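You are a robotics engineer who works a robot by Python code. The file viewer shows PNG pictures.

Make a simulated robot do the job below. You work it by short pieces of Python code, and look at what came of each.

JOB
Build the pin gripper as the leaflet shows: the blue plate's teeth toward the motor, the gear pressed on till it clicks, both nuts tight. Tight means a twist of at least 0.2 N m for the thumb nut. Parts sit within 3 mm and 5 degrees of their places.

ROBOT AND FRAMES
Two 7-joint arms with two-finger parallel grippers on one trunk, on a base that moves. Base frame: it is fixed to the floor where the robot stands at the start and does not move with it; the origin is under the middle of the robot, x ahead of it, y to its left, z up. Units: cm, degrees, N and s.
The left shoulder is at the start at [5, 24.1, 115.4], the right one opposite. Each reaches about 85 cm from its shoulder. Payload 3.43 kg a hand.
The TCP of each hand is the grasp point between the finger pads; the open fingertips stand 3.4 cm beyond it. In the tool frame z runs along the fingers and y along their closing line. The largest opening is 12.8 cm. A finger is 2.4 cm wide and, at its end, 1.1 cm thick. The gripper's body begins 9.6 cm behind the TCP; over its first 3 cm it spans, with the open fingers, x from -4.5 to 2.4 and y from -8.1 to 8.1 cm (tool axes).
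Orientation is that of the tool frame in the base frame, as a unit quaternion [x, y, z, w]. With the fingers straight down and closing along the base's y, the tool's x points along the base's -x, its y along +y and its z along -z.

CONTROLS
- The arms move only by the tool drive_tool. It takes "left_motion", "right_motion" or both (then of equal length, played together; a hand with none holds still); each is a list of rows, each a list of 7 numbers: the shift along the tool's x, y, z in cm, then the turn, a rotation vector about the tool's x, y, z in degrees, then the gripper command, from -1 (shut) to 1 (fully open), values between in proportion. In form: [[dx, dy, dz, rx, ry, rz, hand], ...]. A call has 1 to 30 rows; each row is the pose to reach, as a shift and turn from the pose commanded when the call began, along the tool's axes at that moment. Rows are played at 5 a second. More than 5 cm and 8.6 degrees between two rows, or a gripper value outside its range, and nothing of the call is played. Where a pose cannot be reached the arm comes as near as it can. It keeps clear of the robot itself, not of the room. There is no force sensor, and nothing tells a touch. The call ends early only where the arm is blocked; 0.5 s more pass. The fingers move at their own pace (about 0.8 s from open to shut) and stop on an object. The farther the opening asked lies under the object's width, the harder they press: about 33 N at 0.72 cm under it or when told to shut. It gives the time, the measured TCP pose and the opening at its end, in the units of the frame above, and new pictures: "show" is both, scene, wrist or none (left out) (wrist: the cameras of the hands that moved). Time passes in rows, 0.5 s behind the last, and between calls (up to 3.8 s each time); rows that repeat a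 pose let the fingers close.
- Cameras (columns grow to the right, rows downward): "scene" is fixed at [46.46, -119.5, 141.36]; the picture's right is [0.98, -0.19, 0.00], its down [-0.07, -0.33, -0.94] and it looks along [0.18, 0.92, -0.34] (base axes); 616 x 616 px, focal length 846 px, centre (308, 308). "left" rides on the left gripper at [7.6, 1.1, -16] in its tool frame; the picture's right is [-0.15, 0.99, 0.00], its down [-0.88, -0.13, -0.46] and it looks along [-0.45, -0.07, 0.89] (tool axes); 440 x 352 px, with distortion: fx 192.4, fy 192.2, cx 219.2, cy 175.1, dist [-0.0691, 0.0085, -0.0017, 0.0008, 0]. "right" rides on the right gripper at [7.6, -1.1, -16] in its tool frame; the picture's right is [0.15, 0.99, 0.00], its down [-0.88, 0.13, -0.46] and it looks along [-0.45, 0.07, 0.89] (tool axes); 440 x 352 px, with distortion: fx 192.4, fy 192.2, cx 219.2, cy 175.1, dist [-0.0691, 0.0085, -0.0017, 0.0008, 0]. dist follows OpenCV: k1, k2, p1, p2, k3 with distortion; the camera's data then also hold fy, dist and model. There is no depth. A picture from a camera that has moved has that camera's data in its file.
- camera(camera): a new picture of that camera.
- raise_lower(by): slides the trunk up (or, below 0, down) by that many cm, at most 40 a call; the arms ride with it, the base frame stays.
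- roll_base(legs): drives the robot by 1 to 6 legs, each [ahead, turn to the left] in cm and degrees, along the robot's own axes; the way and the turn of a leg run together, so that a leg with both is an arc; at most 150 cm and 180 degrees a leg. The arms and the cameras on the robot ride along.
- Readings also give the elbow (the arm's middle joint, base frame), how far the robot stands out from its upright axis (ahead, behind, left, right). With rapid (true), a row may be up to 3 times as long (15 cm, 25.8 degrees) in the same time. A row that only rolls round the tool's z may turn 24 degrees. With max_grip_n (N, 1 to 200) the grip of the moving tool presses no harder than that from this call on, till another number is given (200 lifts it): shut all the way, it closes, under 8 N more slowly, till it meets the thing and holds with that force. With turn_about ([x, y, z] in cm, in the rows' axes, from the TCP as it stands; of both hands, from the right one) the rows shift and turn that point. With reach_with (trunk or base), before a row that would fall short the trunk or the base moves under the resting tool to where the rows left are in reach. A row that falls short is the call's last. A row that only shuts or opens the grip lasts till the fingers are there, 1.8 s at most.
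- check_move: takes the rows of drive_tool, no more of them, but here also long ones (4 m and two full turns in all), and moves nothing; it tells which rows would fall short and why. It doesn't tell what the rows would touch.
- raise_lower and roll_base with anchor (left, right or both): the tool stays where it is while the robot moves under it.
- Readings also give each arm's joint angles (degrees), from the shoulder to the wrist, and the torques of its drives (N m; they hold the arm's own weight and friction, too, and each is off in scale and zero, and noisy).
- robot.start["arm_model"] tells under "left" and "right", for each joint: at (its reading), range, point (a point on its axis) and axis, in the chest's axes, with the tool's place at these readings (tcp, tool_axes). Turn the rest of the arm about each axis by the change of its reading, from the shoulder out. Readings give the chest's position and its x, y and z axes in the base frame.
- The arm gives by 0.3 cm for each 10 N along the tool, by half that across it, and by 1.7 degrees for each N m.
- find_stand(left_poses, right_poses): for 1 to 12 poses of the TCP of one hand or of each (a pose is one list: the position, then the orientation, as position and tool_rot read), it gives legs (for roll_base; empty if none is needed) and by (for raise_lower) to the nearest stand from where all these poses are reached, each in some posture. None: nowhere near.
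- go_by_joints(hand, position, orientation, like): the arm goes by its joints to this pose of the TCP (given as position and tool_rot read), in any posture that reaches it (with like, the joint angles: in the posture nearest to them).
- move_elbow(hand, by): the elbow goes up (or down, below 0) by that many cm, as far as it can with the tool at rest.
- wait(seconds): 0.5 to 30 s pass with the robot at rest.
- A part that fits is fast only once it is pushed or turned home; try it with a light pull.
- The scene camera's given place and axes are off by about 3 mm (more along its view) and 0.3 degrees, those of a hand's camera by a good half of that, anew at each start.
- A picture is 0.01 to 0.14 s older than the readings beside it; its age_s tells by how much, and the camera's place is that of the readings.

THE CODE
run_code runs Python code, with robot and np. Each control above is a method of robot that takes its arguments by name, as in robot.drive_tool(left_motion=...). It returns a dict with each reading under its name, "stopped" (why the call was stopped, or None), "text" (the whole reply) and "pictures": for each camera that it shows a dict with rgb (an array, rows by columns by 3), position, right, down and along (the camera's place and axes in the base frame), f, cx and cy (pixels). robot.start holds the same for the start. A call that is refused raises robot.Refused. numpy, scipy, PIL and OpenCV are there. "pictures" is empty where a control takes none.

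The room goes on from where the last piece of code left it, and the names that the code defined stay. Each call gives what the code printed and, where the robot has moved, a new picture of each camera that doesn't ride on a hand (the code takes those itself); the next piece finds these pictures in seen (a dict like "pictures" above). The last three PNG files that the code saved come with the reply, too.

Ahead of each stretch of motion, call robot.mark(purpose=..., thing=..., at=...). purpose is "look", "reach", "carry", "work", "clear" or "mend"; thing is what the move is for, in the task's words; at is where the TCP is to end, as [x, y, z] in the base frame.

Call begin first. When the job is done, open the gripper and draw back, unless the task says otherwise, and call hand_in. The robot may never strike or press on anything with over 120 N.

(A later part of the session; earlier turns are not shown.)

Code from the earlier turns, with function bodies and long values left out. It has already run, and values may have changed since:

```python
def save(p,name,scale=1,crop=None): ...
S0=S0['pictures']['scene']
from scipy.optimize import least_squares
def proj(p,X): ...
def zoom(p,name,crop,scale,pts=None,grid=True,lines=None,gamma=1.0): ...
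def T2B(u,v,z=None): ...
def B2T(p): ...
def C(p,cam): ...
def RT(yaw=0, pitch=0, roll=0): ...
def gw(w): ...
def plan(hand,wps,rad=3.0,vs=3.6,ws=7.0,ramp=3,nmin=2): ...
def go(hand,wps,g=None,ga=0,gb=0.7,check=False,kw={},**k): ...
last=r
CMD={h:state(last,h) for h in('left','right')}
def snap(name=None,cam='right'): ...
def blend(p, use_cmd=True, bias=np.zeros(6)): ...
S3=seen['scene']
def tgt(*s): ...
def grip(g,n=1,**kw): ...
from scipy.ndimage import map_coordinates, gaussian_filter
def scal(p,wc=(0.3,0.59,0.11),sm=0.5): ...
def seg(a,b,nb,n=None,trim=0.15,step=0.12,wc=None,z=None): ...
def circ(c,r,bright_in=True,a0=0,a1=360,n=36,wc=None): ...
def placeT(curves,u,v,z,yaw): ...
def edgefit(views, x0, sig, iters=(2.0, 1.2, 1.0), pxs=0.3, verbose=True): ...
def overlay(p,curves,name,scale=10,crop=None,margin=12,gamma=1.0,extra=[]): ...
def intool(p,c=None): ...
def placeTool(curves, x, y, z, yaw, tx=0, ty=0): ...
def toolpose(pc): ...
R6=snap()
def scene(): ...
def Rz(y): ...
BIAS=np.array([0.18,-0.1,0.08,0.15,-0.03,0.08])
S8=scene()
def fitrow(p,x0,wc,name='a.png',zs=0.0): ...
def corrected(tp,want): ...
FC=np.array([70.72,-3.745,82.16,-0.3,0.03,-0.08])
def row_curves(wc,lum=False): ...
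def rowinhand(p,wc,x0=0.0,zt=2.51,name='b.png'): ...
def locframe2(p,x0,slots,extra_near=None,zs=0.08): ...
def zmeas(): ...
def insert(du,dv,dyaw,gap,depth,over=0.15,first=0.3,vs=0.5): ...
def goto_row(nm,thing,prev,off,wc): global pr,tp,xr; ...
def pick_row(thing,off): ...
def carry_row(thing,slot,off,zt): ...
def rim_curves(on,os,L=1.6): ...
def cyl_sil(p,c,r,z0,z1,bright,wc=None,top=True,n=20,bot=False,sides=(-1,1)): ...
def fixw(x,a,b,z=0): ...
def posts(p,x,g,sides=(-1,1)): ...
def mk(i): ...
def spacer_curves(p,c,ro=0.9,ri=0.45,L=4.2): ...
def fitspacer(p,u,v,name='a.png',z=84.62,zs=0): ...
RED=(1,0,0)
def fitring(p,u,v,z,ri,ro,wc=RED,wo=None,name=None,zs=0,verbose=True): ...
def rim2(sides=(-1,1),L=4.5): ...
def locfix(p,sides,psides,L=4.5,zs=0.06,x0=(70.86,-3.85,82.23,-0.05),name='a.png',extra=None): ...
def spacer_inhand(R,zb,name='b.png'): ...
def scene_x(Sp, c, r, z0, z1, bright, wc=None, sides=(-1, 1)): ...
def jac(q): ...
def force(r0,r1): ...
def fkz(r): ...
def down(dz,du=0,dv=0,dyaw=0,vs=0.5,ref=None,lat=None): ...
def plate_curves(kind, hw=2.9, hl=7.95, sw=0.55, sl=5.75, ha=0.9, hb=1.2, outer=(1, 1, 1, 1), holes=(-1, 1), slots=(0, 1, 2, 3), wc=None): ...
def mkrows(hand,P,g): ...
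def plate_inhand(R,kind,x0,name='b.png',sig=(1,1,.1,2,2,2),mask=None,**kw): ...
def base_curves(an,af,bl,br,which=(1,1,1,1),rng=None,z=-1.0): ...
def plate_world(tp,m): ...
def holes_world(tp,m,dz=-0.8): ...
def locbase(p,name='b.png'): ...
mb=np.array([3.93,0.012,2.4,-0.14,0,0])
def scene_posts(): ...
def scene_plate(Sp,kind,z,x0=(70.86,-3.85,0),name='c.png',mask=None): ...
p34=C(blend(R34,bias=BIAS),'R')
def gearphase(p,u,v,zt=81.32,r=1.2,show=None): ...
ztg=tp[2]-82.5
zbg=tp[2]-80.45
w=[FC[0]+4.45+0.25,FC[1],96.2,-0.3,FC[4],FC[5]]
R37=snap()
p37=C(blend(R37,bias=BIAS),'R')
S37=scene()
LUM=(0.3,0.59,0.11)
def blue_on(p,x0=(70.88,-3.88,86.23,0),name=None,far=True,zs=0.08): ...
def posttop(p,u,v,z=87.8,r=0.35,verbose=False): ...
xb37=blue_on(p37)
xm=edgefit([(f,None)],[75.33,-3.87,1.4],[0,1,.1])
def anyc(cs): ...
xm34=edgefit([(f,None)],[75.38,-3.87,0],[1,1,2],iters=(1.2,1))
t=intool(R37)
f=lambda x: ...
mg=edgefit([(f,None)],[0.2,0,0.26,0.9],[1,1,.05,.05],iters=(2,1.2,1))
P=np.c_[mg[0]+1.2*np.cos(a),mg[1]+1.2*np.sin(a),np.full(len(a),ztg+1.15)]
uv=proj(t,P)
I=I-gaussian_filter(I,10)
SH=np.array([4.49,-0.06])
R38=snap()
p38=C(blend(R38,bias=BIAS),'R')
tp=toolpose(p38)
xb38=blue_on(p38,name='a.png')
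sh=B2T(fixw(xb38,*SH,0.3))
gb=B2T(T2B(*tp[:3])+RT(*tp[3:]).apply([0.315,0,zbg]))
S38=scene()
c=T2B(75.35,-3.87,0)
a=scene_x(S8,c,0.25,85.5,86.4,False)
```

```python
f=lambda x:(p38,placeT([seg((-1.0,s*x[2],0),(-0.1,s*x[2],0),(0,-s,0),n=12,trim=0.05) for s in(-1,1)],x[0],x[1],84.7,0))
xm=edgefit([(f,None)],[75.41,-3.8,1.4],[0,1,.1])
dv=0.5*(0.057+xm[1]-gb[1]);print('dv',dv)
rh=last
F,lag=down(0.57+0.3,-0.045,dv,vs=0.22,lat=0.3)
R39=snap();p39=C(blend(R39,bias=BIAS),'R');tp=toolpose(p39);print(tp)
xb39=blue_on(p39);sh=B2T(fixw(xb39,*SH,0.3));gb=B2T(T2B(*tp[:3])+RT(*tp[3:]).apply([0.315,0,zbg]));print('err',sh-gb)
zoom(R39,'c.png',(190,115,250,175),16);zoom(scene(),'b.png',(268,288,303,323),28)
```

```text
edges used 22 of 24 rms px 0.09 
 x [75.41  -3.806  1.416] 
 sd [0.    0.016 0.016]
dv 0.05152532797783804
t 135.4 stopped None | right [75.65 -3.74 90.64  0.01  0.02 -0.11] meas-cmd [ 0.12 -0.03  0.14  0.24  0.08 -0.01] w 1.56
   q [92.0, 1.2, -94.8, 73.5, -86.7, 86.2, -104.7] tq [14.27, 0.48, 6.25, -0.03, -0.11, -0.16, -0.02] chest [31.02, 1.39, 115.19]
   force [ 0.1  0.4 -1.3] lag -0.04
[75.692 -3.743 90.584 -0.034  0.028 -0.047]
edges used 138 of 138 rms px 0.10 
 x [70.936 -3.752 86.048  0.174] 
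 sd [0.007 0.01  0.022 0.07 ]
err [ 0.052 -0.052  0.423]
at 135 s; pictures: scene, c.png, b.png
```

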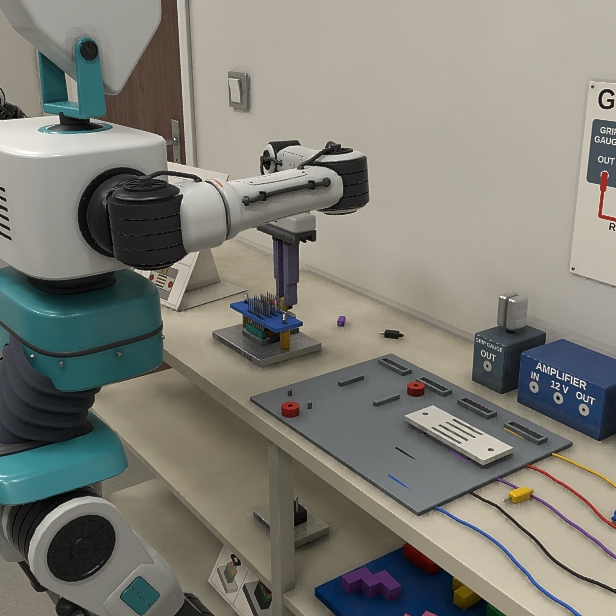

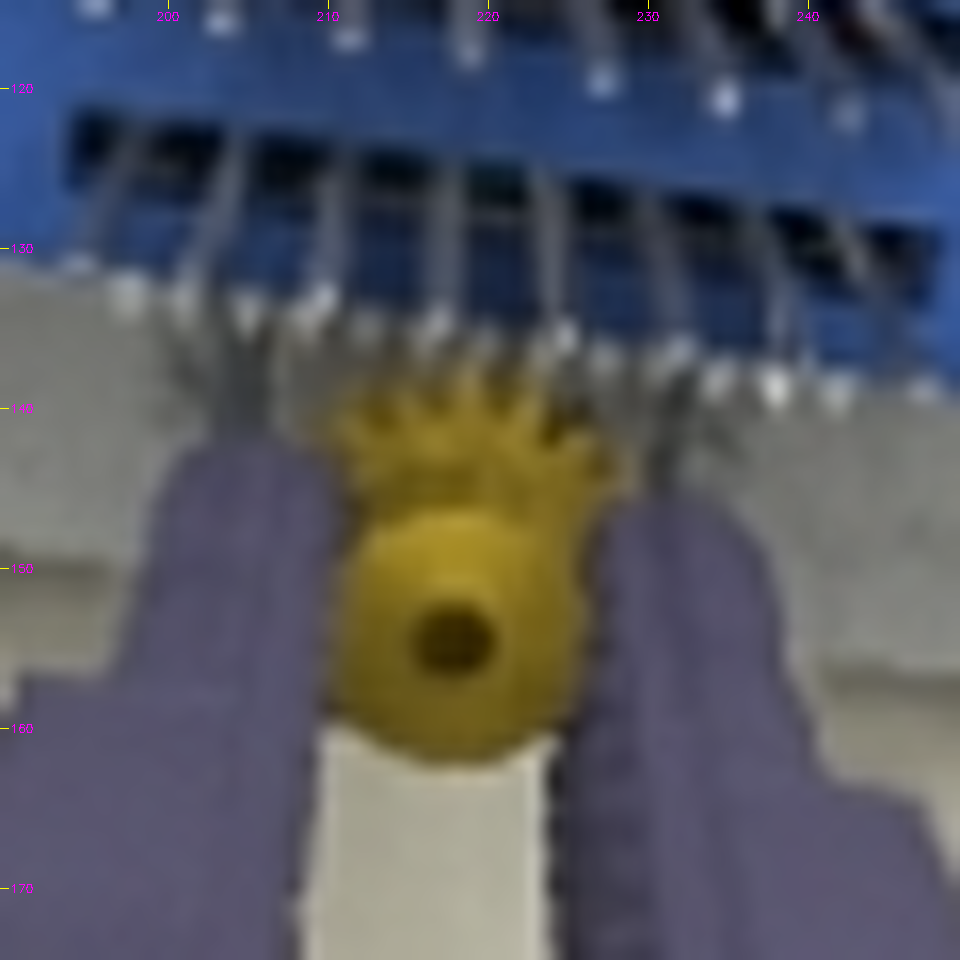

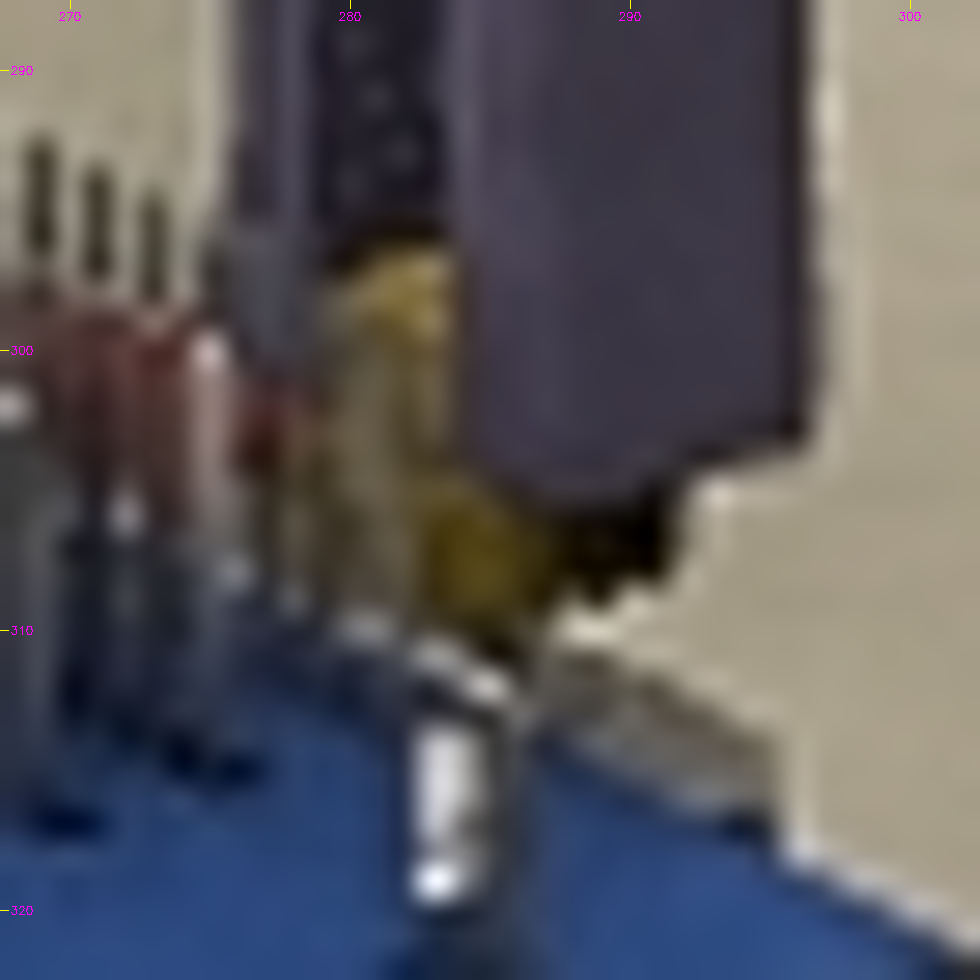

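```python
robot.mark(purpose='work',thing='gear',at=list(T2B(75.65,-3.8,89.7)))
def gear_top(R):
    t=intool(R)
    f=lambda x:(t,placeTool([circ((0,0,0),0.246,False,wc=RED,n=24),circ((0,0,0),0.886,False,-50,50,n=14,wc=(0,0,1))],x[0],x[1],ztg,0))
    return edgefit([(f,None)],[0.32,0],[1,1],iters=(2,1.2,1),verbose=False)
def status():
    R=snap();p=C(blend(R,bias=BIAS),'R');tp=toolpose(p)
    import io,contextlib
    with contextlib.redirect_stdout(io.StringIO()): xb=blue_on(p,zs=0.3)
    sh=B2T(fixw(xb,*SH,0.3));gb=B2T(T2B(*tp[:3])+RT(*tp[3:]).apply([0.315,0,zbg]))
    print('   TCP over plate %.2f'%(tp[2]-xb[2]),'err',(sh-gb)[:2],'gear top in hand',gear_top(R));return R
status()
F,lag=down(0.6,0.03,-0.03,vs=0.25,ref=rh);status()
if F[2]>-12:
    F,lag=down(0.45,vs=0.2,ref=rh);R40=status()
zoom(snap(),'c.png',(190,115,250,175),16);zoom(scene(),'b.png',(268,288,303,323),28)
```

```text
TCP over plate 4.54 err [ 0.051 -0.052] gear top in hand [ 0.32  -0.007]
t 136.2 stopped None | right [75.55 -3.93 90.06  0.01  0.02 -0.11] meas-cmd [-0.   -0.19  0.16  0.24  0.08 -0.01] w 1.56
   q [91.5, 1.3, -95.1, 73.4, -87.0, 85.7, -104.8] tq [14.5, 0.82, 6.18, -0.61, -0.11, -0.11, -0.06] chest [31.01, 1.4, 115.19]
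   force [ 0.3  0.  -1.1] lag 0.08
   TCP over plate 4.04 err [ 0.038 -0.037] gear top in hand [ 0.319 -0.005]
t 136.9 stopped None | right [75.62 -3.98 90.04 -0.1   0.    0.  ] meas-cmd [ 0.06 -0.24  0.59  0.12  0.06  0.1 ] w 1.56
   q [91.3, 1.3, -95.2, 73.4, -87.2, 85.5, -104.7] tq [12.29, -0.03, 4.12, -0.33, -0.32, -0.28, 0.02] chest [30.97, 1.36, 115.2]
   force [ 1.1  0.7 -8.1] lag 0.26
   TCP over plate 3.82 err [ 0.046 -0.008] gear top in hand [ 0.324 -0.004]
at 137 s; pictures: scene, c.png, b.png
```

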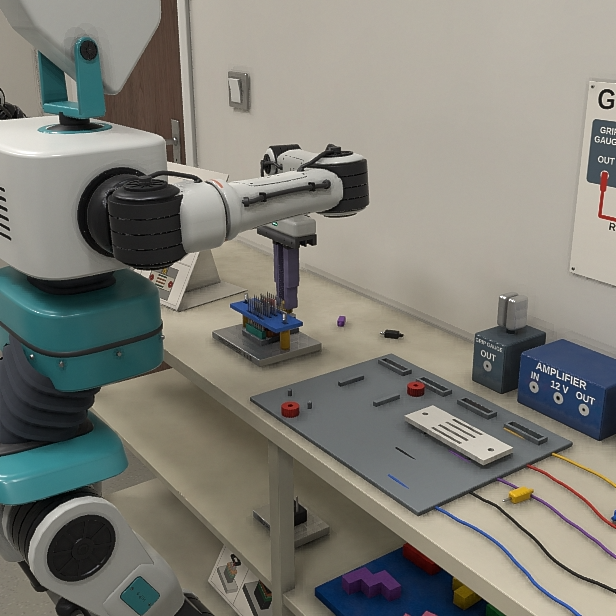

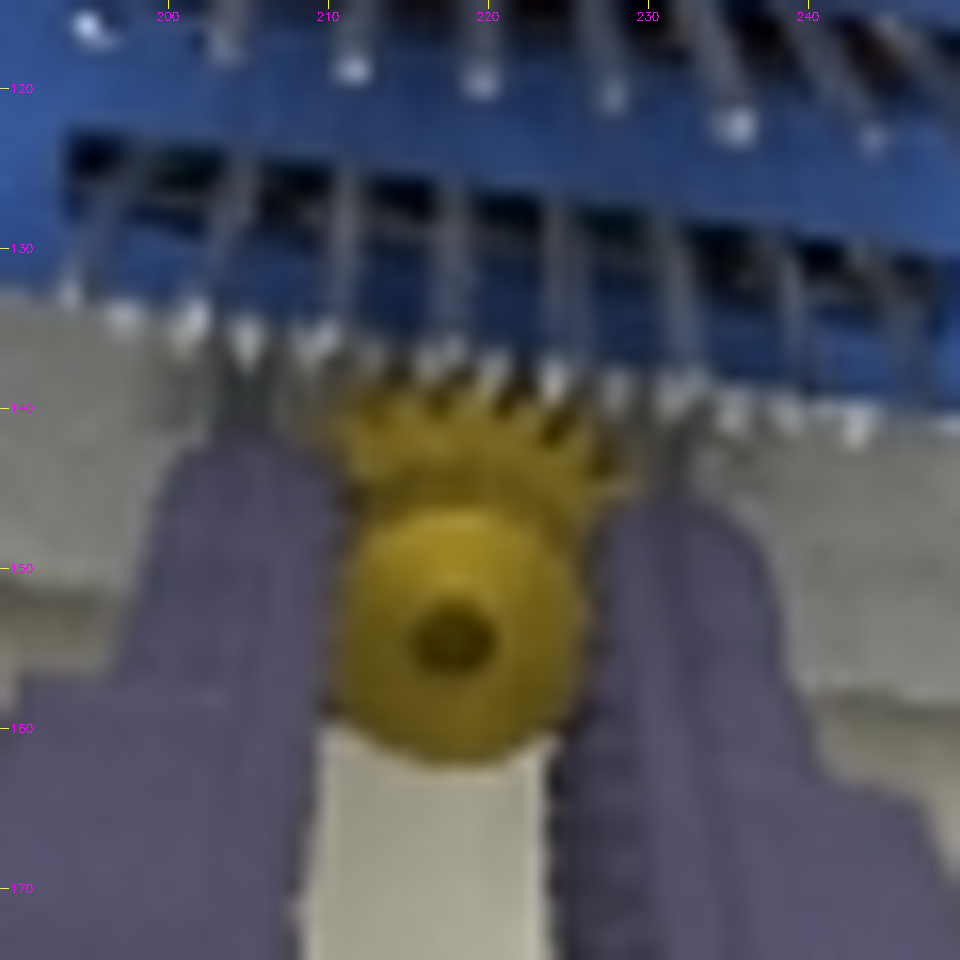

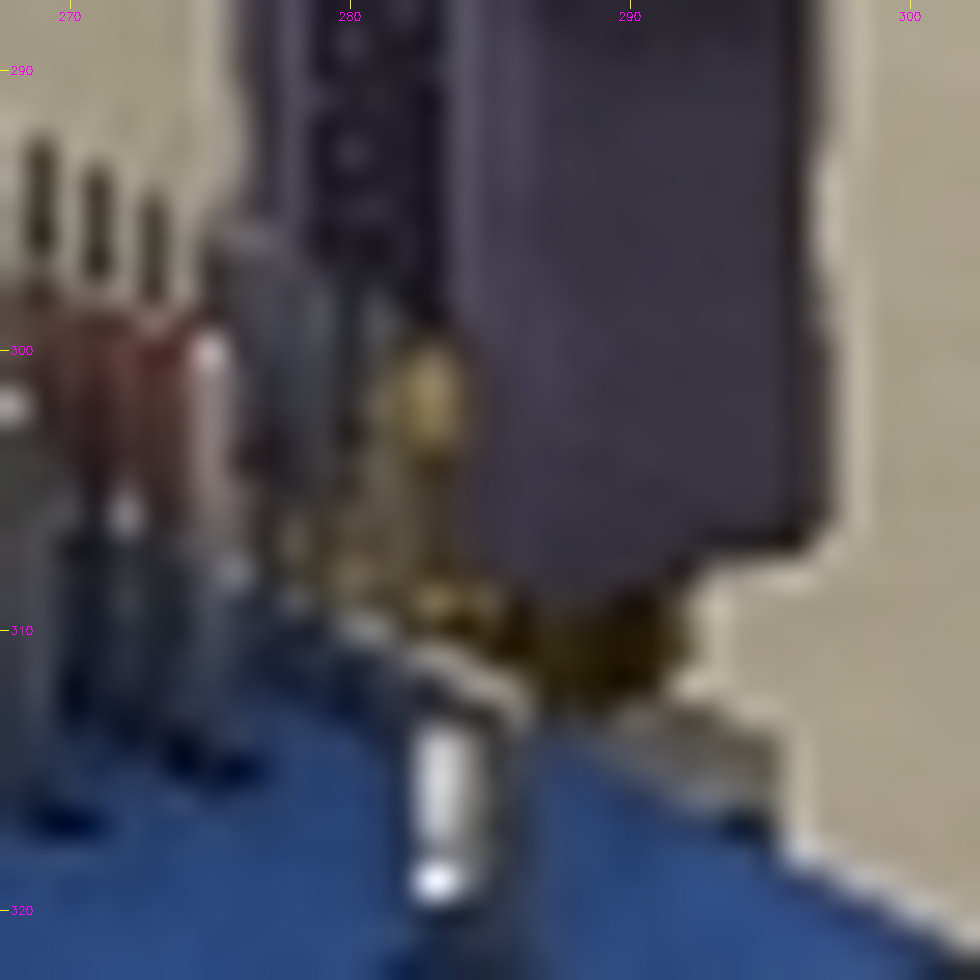

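```python
F,lag=down(0.45,vs=0.2,ref=rh);R41=status();S41=scene()
zoom(R41,'c.png',(190,115,250,175),16);zoom(S41,'b.png',(268,288,303,323),28)
```

```text
t 137.7 stopped None | right [75.63 -3.98 90.04  0.01  0.11  0.02] meas-cmd [ 0.08 -0.23  1.04  0.24  0.17  0.13] w 1.56
   q [91.2, 1.3, -95.1, 73.3, -87.2, 85.5, -104.9] tq [8.09, -0.44, 1.47, -1.02, -0.6, -0.48, -0.1] chest [31.04, 1.36, 115.31]
   force [  2.6   1.3 -17.7] lag 0.54
   TCP over plate 3.82 err [ 0.045 -0.01 ] gear top in hand [ 0.325 -0.006]
at 138 s; pictures: scene, c.png, b.png
```

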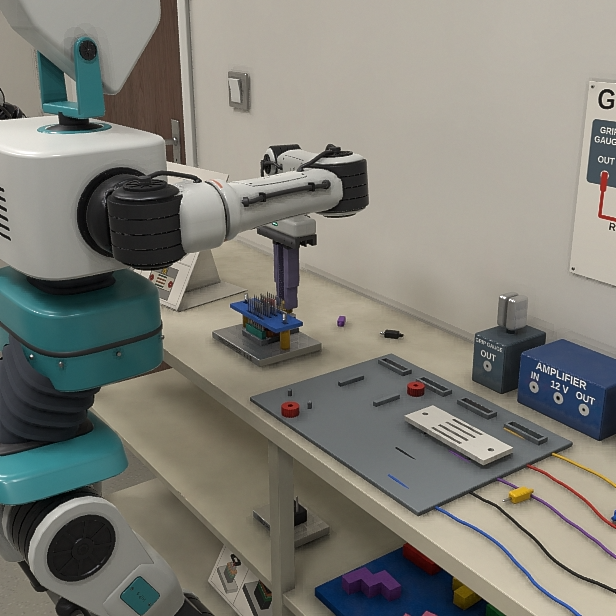

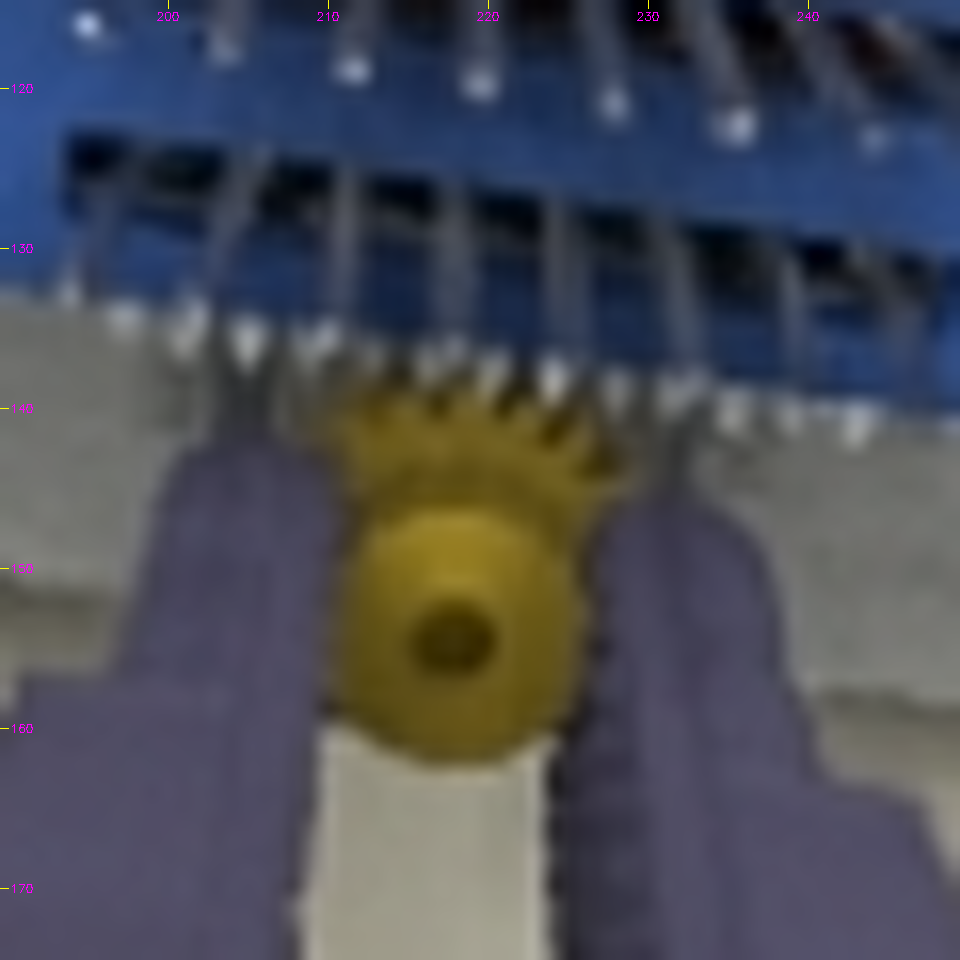

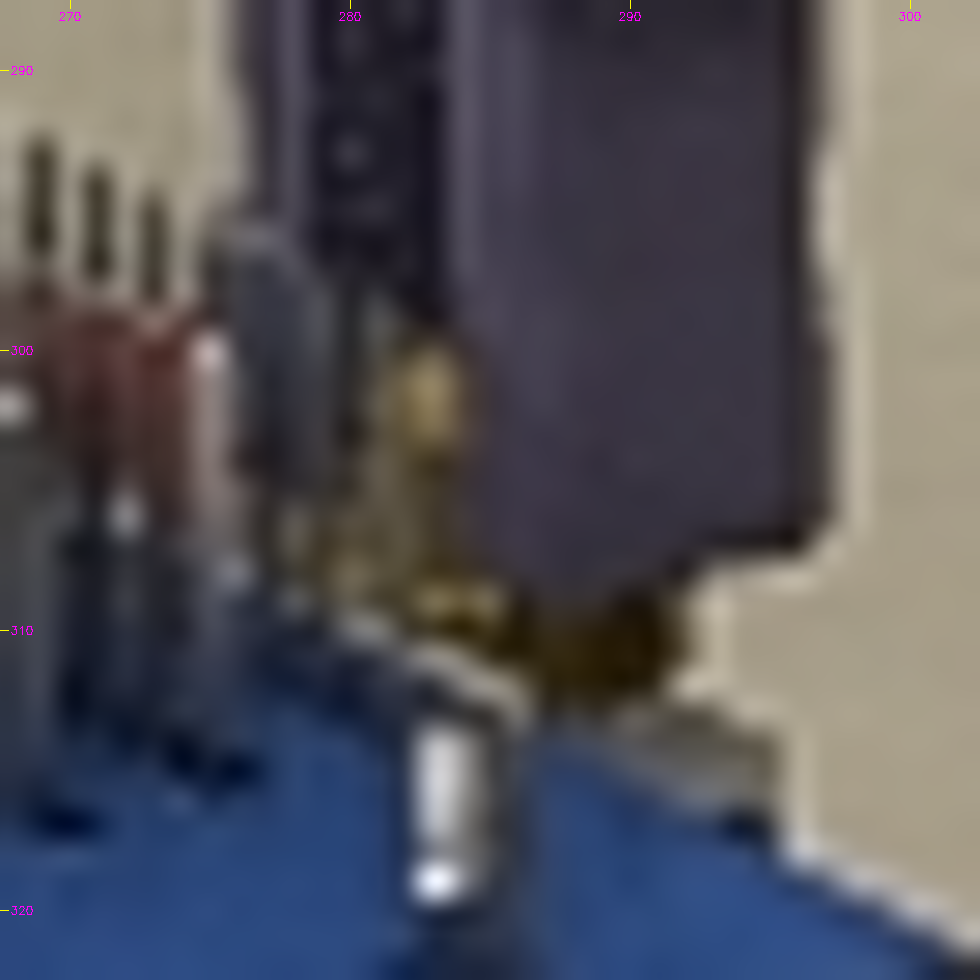

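```python
F,lag=down(0.45,vs=0.2,ref=rh);R42=status();S42=scene()
zoom(R42,'c.png',(190,115,250,175),16);zoom(S42,'b.png',(268,288,303,323),28)
```

```text
t 138.4 stopped None | right [75.62 -3.97 90.03 -0.1  -0.02  0.11] meas-cmd [ 0.07 -0.23  1.48  0.12  0.03  0.21] w 1.56
   q [91.2, 1.3, -95.1, 73.2, -87.2, 85.4, -105.0] tq [5.15, -0.91, -0.86, -1.14, -0.77, -0.88, -0.05] chest [30.99, 1.32, 115.32]
   force [  3.7   2.8 -26.3] lag 0.46
   TCP over plate 3.81 err [ 0.044 -0.016] gear top in hand [ 0.323 -0.005]
at 138 s; pictures: scene, c.png, b.png
```

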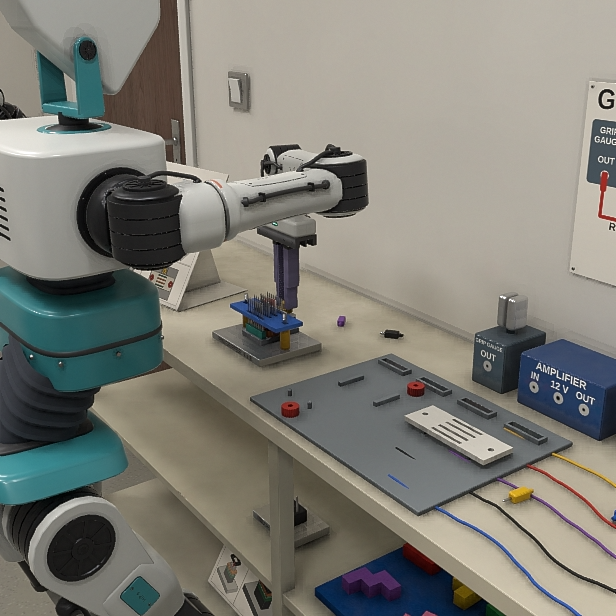

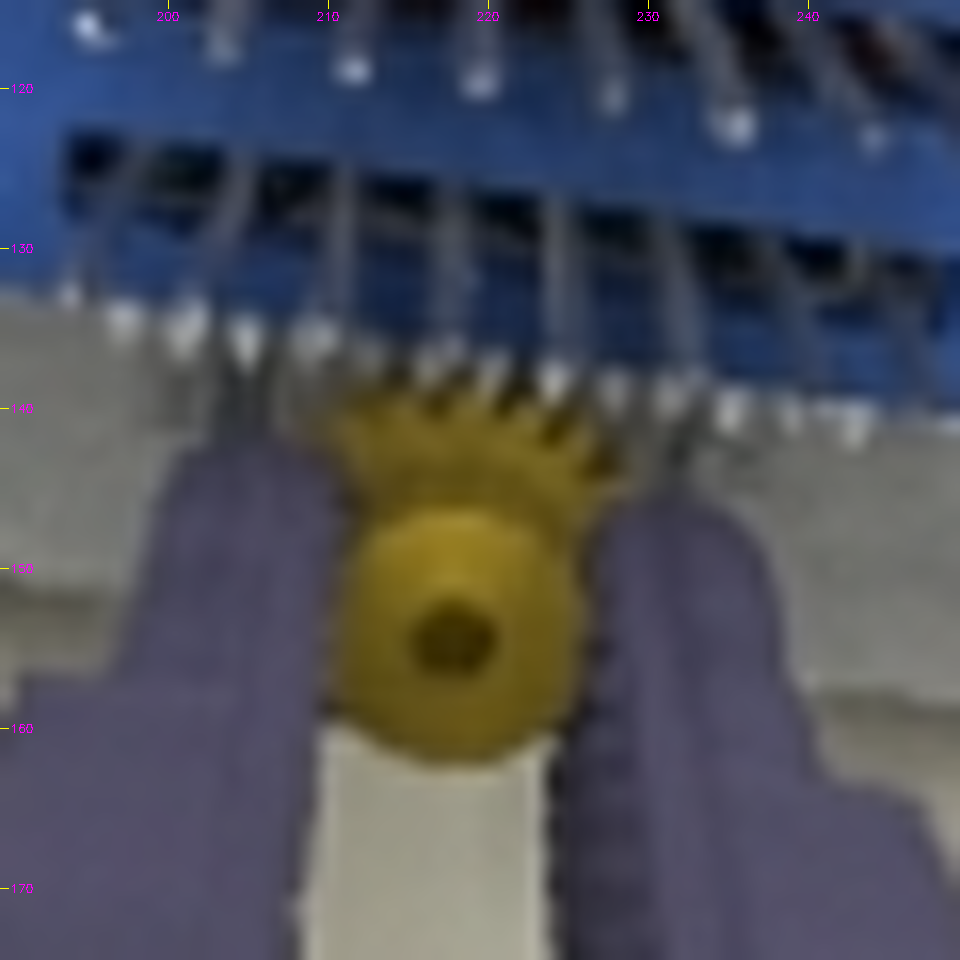

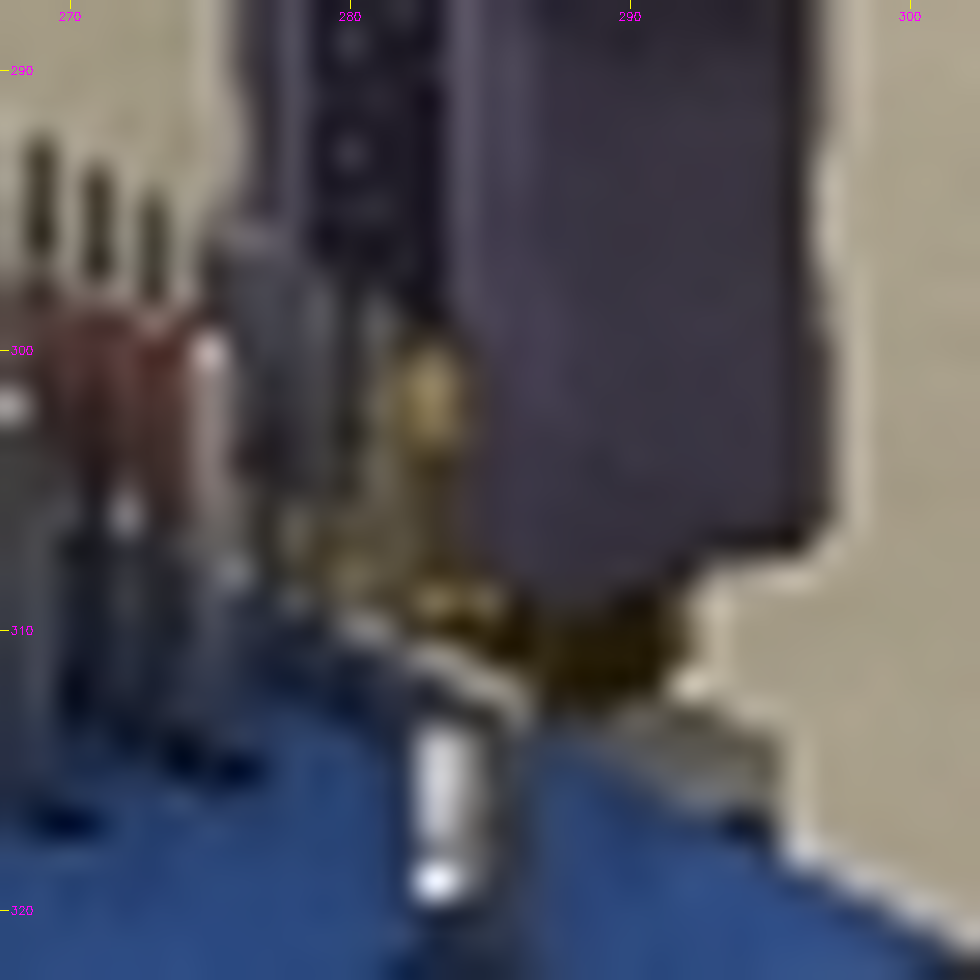

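```python
Sc=C(S0,'S')
mo=np.array([66.33,-32.70])
L=[proj(Sc,circ(T2B(mo[0],mo[1],z),0.8)['P']) for z in(84.03,84.6)]+[proj(Sc,circ(T2B(mo[0],mo[1],85.65),0.25)['P'])]+[proj(Sc,[T2B(*mo,84.03)+Rz(-14.9).apply([a,b,0]) for a,b in((-1.4,-1.4),(1.4,-1.4),(1.4,1.4),(-1.4,1.4),(-1.4,-1.4))])]
zoom(S3,'a.png',(325,368,355,398),32,lines=L);zoom(S3,'b.png',(325,368,355,398),32)
t=intool(R6)
zoom(R6,'c.png',(200,140,238,180),24,lines=[proj(t,circ((0.08,0.01,1.65-h),r)['P']) for h,r in((0.25,0.8),(0.6,0.8),(1.6,0.25))]+[proj(t,[(0.08+a,0.01+b,1.65) for a,b in((-1.4,-1.4),(1.4,-1.4),(1.4,1.4),(-1.4,1.4),(-1.4,-1.4))])])
```

```text
at 138 s; pictures: a.png, b.png, c.png
```

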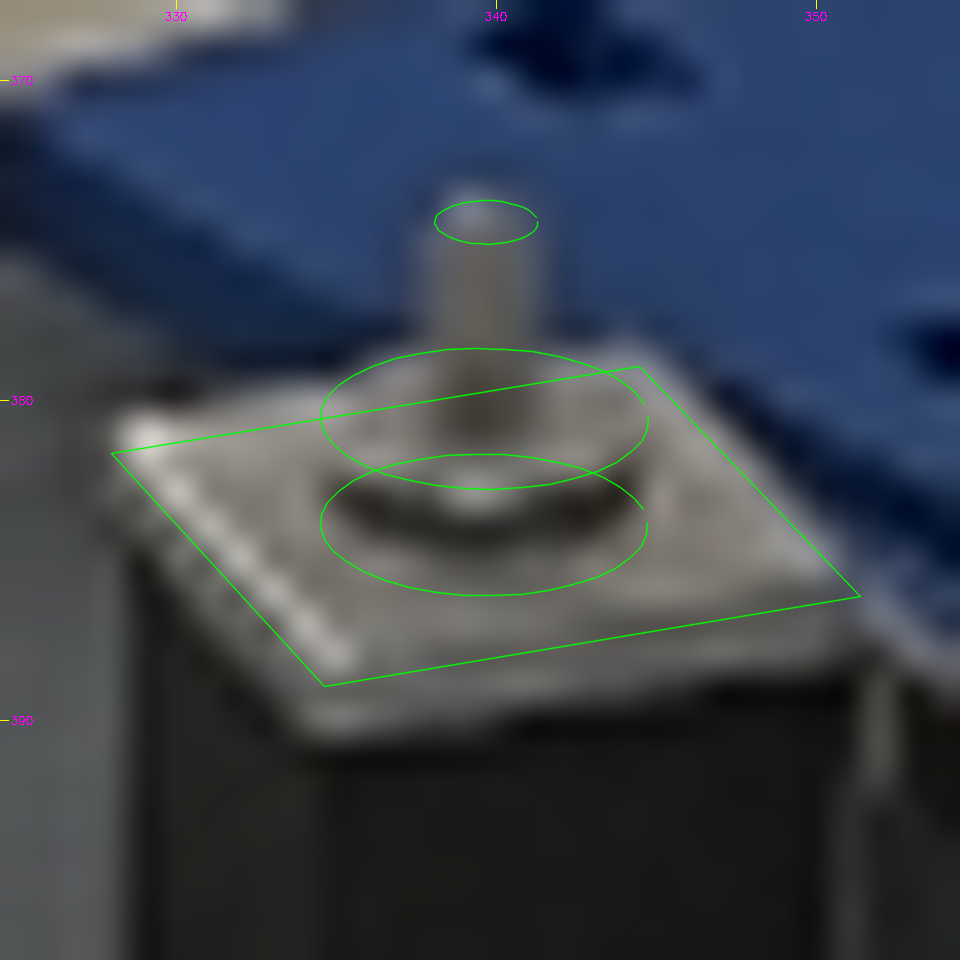

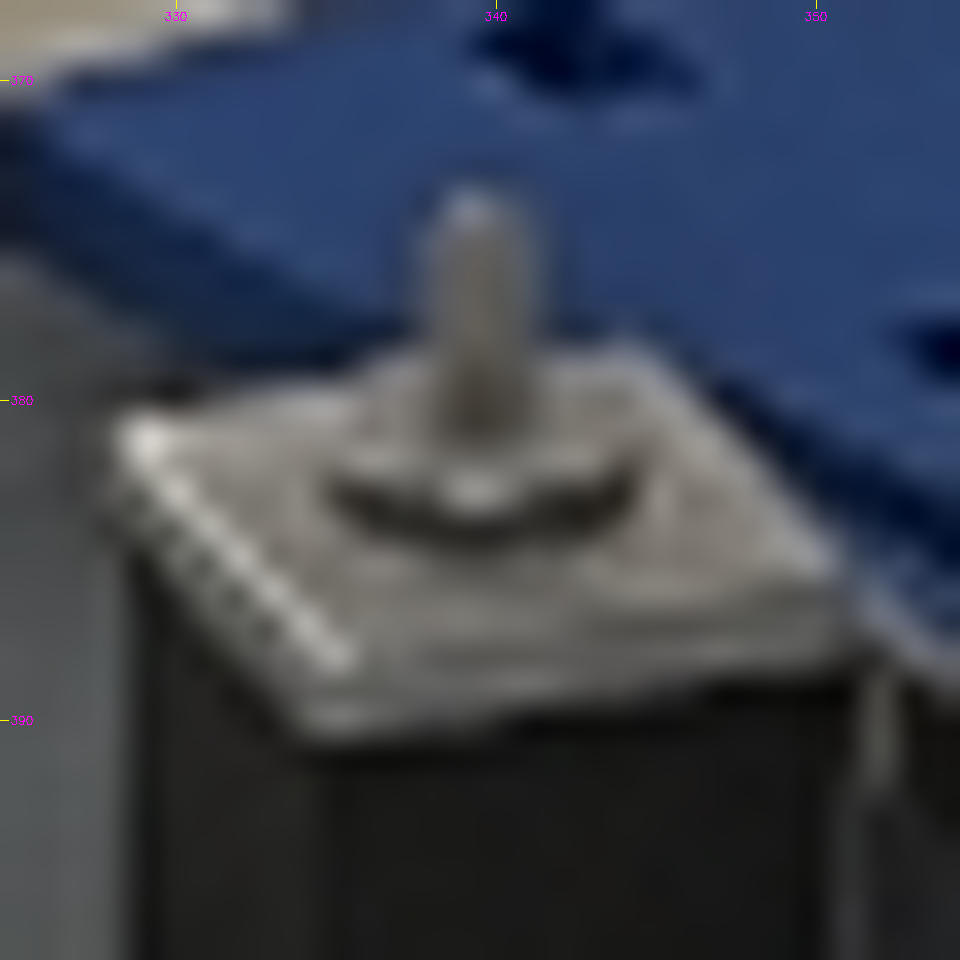

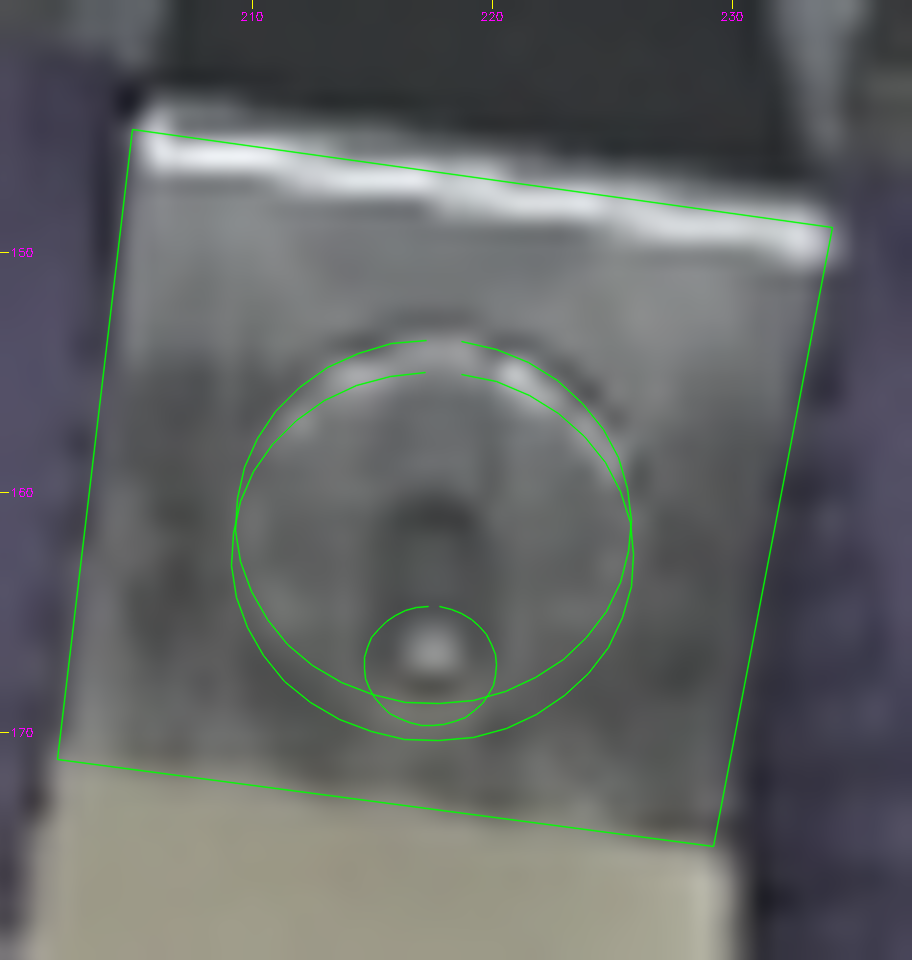

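```python
rp=last
F,lag=down(-(1.3+0.3),vs=0.5,ref=rh);R43=status();S43=scene()
a=np.concatenate([S42['rgb'][290:340,270:305],S43['rgb'][290:340,270:305]],axis=1)
save(a,'a.png',16)
zoom(R43,'c.png',(190,115,250,175),16)
```

```text
t 139.5 stopped None | right [75.54 -3.9  90.14 -0.21 -0.09 -0.14] meas-cmd [-0.01 -0.16 -0.01  0.01 -0.03 -0.03] w 1.55
   q [91.6, 1.4, -95.0, 73.7, -87.1, 85.8, -104.5] tq [16.13, 1.01, 6.7, -1.6, -0.6, 0.19, -0.09] chest [30.95, 1.22, 115.24]
   force [ 2.  -1.5  2.1] lag -1.35
   TCP over plate 4.01 err [0.033 0.009] gear top in hand [ 0.315 -0.007]
at 140 s; pictures: scene, a.png, c.png
```

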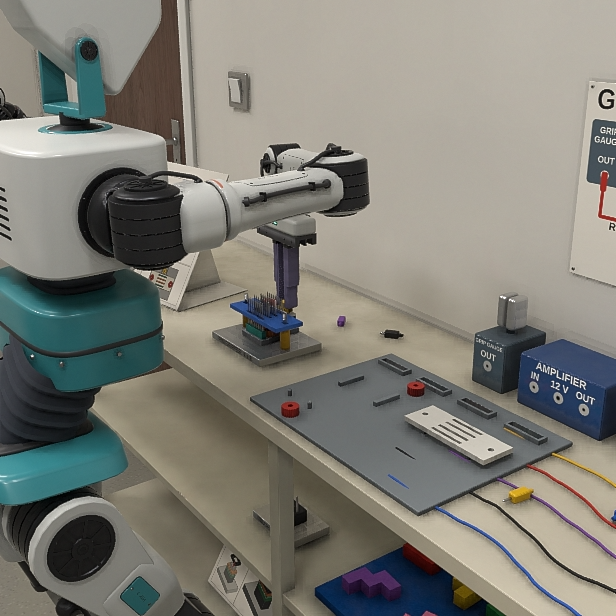

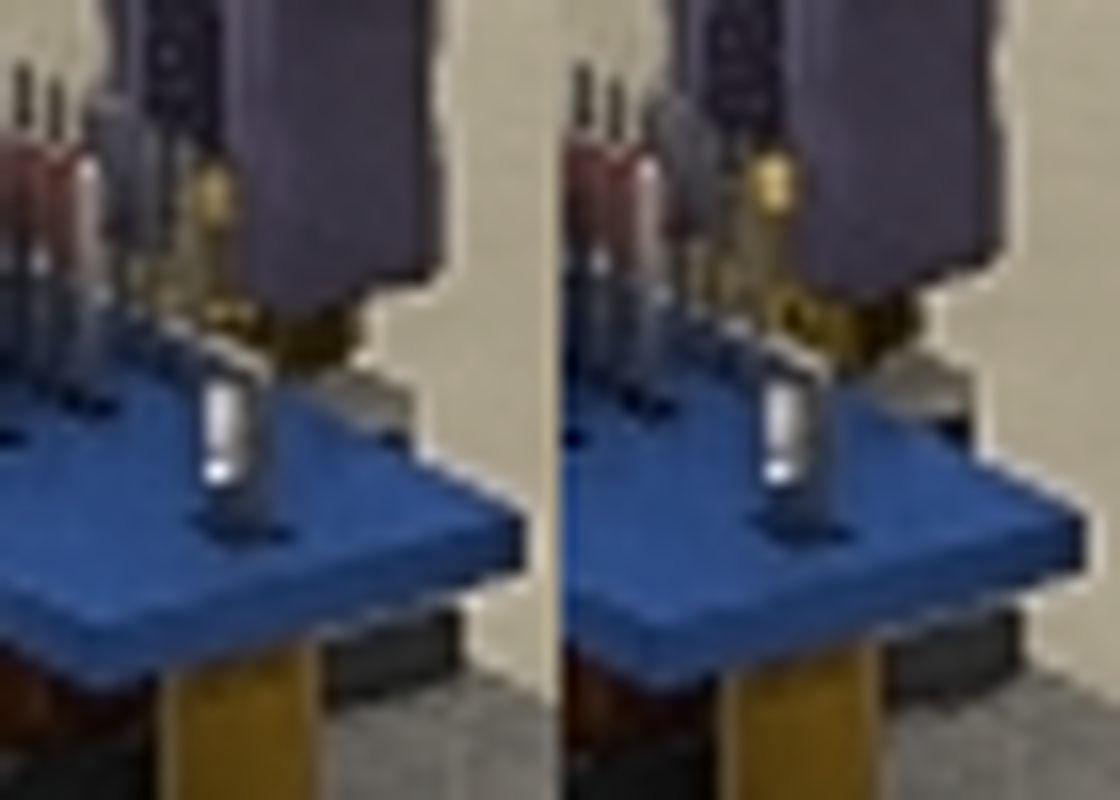

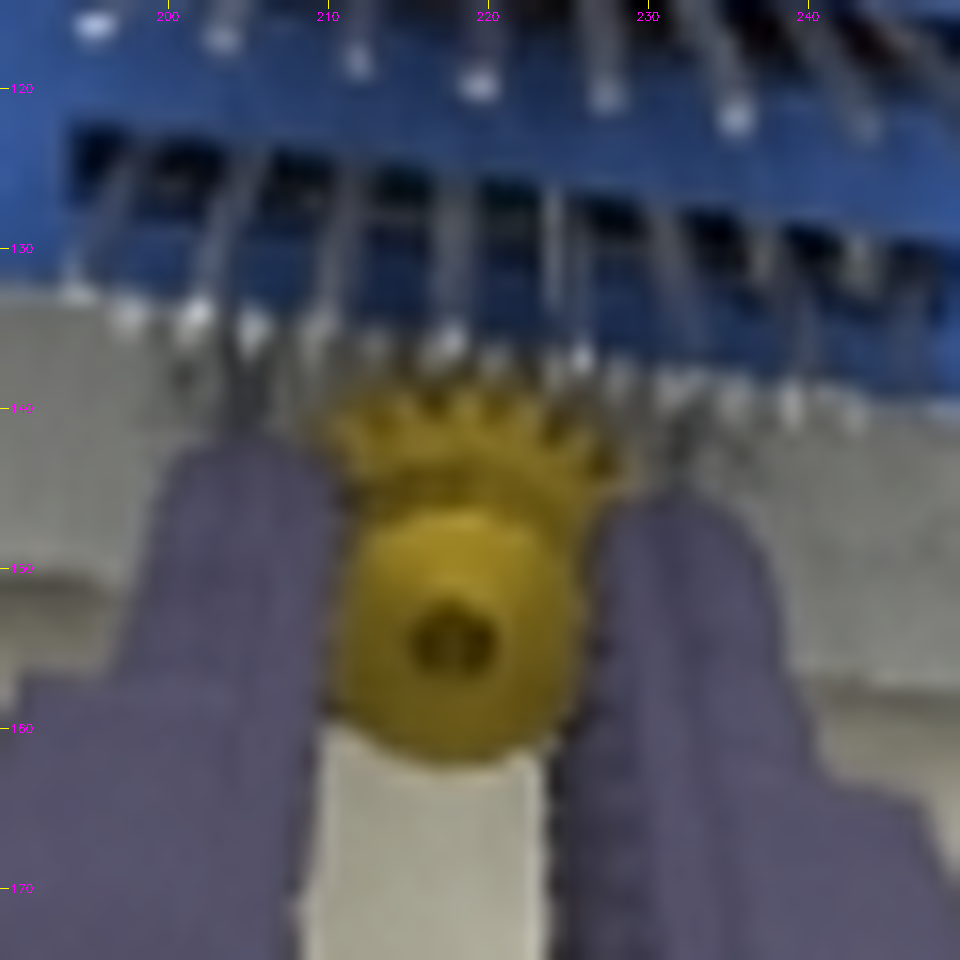

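```python
def vshift(A,B,box):
    x0,y0,x1,y1=box;a=scal(A,LUM,0.4);b=scal(B,LUM,0.4);Y,X=np.mgrid[y0:y1,x0:x1].astype(float)
    s=least_squares(lambda d:(map_coordinates(b,[Y+d[1],X+d[0]],order=3)*d[2]+d[3]-a[y0:y1,x0:x1]).ravel(),[0,-0.5,1,0]);return s.x[:2]
print('motor',vshift(S42,S43,(293,312,299,318)),'finger',vshift(S42,S43,(293,303,300,310)),'plate',vshift(S42,S43,(296,319,306,328)))
F,lag=down(0.55,0.02,0.0,vs=0.25,ref=rh);R44=status();S44=scene()
print('motor',vshift(S42,S44,(293,312,299,318)),'finger',vshift(S42,S44,(293,303,300,310)))
```

```text
motor [ 0.085 -0.958] finger [-0.015 -0.798] plate [0.004 0.016]
t 140.3 stopped None | right [75.59 -3.86 89.92 -0.21 -0.09 -0.14] meas-cmd [ 0.01 -0.11  0.32  0.01 -0.03 -0.03] w 1.55
   q [91.4, 1.3, -95.2, 73.7, -87.3, 85.5, -104.5] tq [13.48, 1.37, 4.78, -0.91, -0.79, -0.08, -0.05] chest [30.93, 1.19, 115.27]
   force [ 2.8 -0.7 -5. ] lag 0.33
   TCP over plate 3.81 err [0.038 0.006] gear top in hand [ 0.315 -0.006]
motor [ 0.153 -0.15 ] finger [ 0.003 -0.002]
at 140 s; pictures: scene
```

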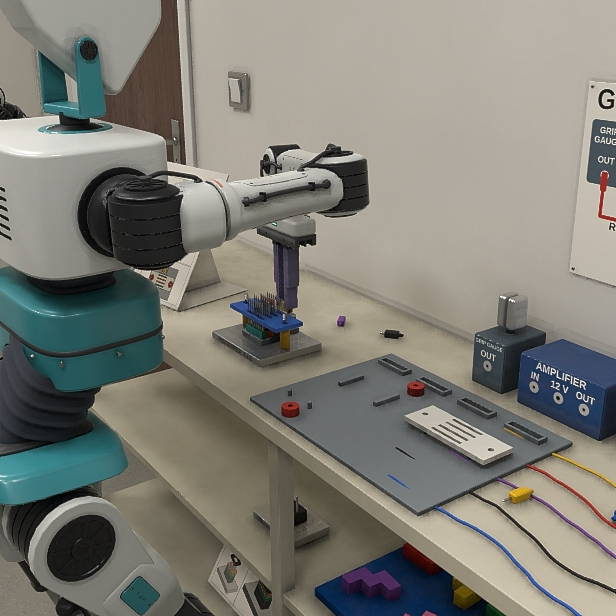

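```python
c=CMD['right'].copy()
g=B2T(fixw([73.0,-51.89,82.1,0.4],0,-3.2))
wps=[(c[0],c[1],94.4),tgt(g[0],g[1],94.4,-89.6,0,0),tgt(g[0],g[1],87.2,-89.6,0,0)]
P=plan('right',wps,rad=[1.5,5]);chk=robot.check_move(right_motion=mkrows('right',P,[0]*len(P)))['text'];print(len(P),chk)
assert 'every row' in chk
robot.mark(purpose='clear',thing='gear',at=list(T2B(c[0],c[1],94)))
grip(gw(2.8),quiet=True)
robot.mark(purpose='reach',thing='white plate',at=list(T2B(g[0],g[1],84.9)))
r=go('right',wps,rad=[1.5,5],g=gw(7.6),ga=0.3,gb=0.7)
R45=snap();p45=C(blend(R45,bias=BIAS),'R');tp=toolpose(p45);print(tp)
f=lambda x:(p45,placeT(plate_curves('white',2.9,8.0,sw=0.535,ha=0.875,outer=(0,0,0,0)),*x[:4]))
xw=edgefit([(f,None)],[73.0,-51.89,82.1,0.39],[1,1,.15,2],iters=(2.5,1.5,1,1));overlay(*f(xw),'a.png',margin=40)
zoom(scene(),'c.png',(210,260,330,370),9)
```

```text
20 every row is in reach
t 145.5 stopped None | right [ 73.03 -55.13  87.39 -89.35   0.19   0.29] meas-cmd [ 0.19 -0.14  0.27  0.4   0.16  0.37] w 7.54
   q [88.6, 78.9, -96.6, 98.2, -91.3, 81.9, -68.0] tq [8.24, 0.51, 6.32, 0.02, -0.14, -0.11, 0.05] chest [31.06, 1.32, 115.5]
[ 73.067 -55.098  87.296 -89.419   0.124   0.147]
edges used 216 of 216 rms px 0.22 
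 x [ 72.926 -51.885  82.066   0.335] 
 sd [0.006 0.013 0.039 0.107]
at 145 s; pictures: scene, a.png, c.png
```

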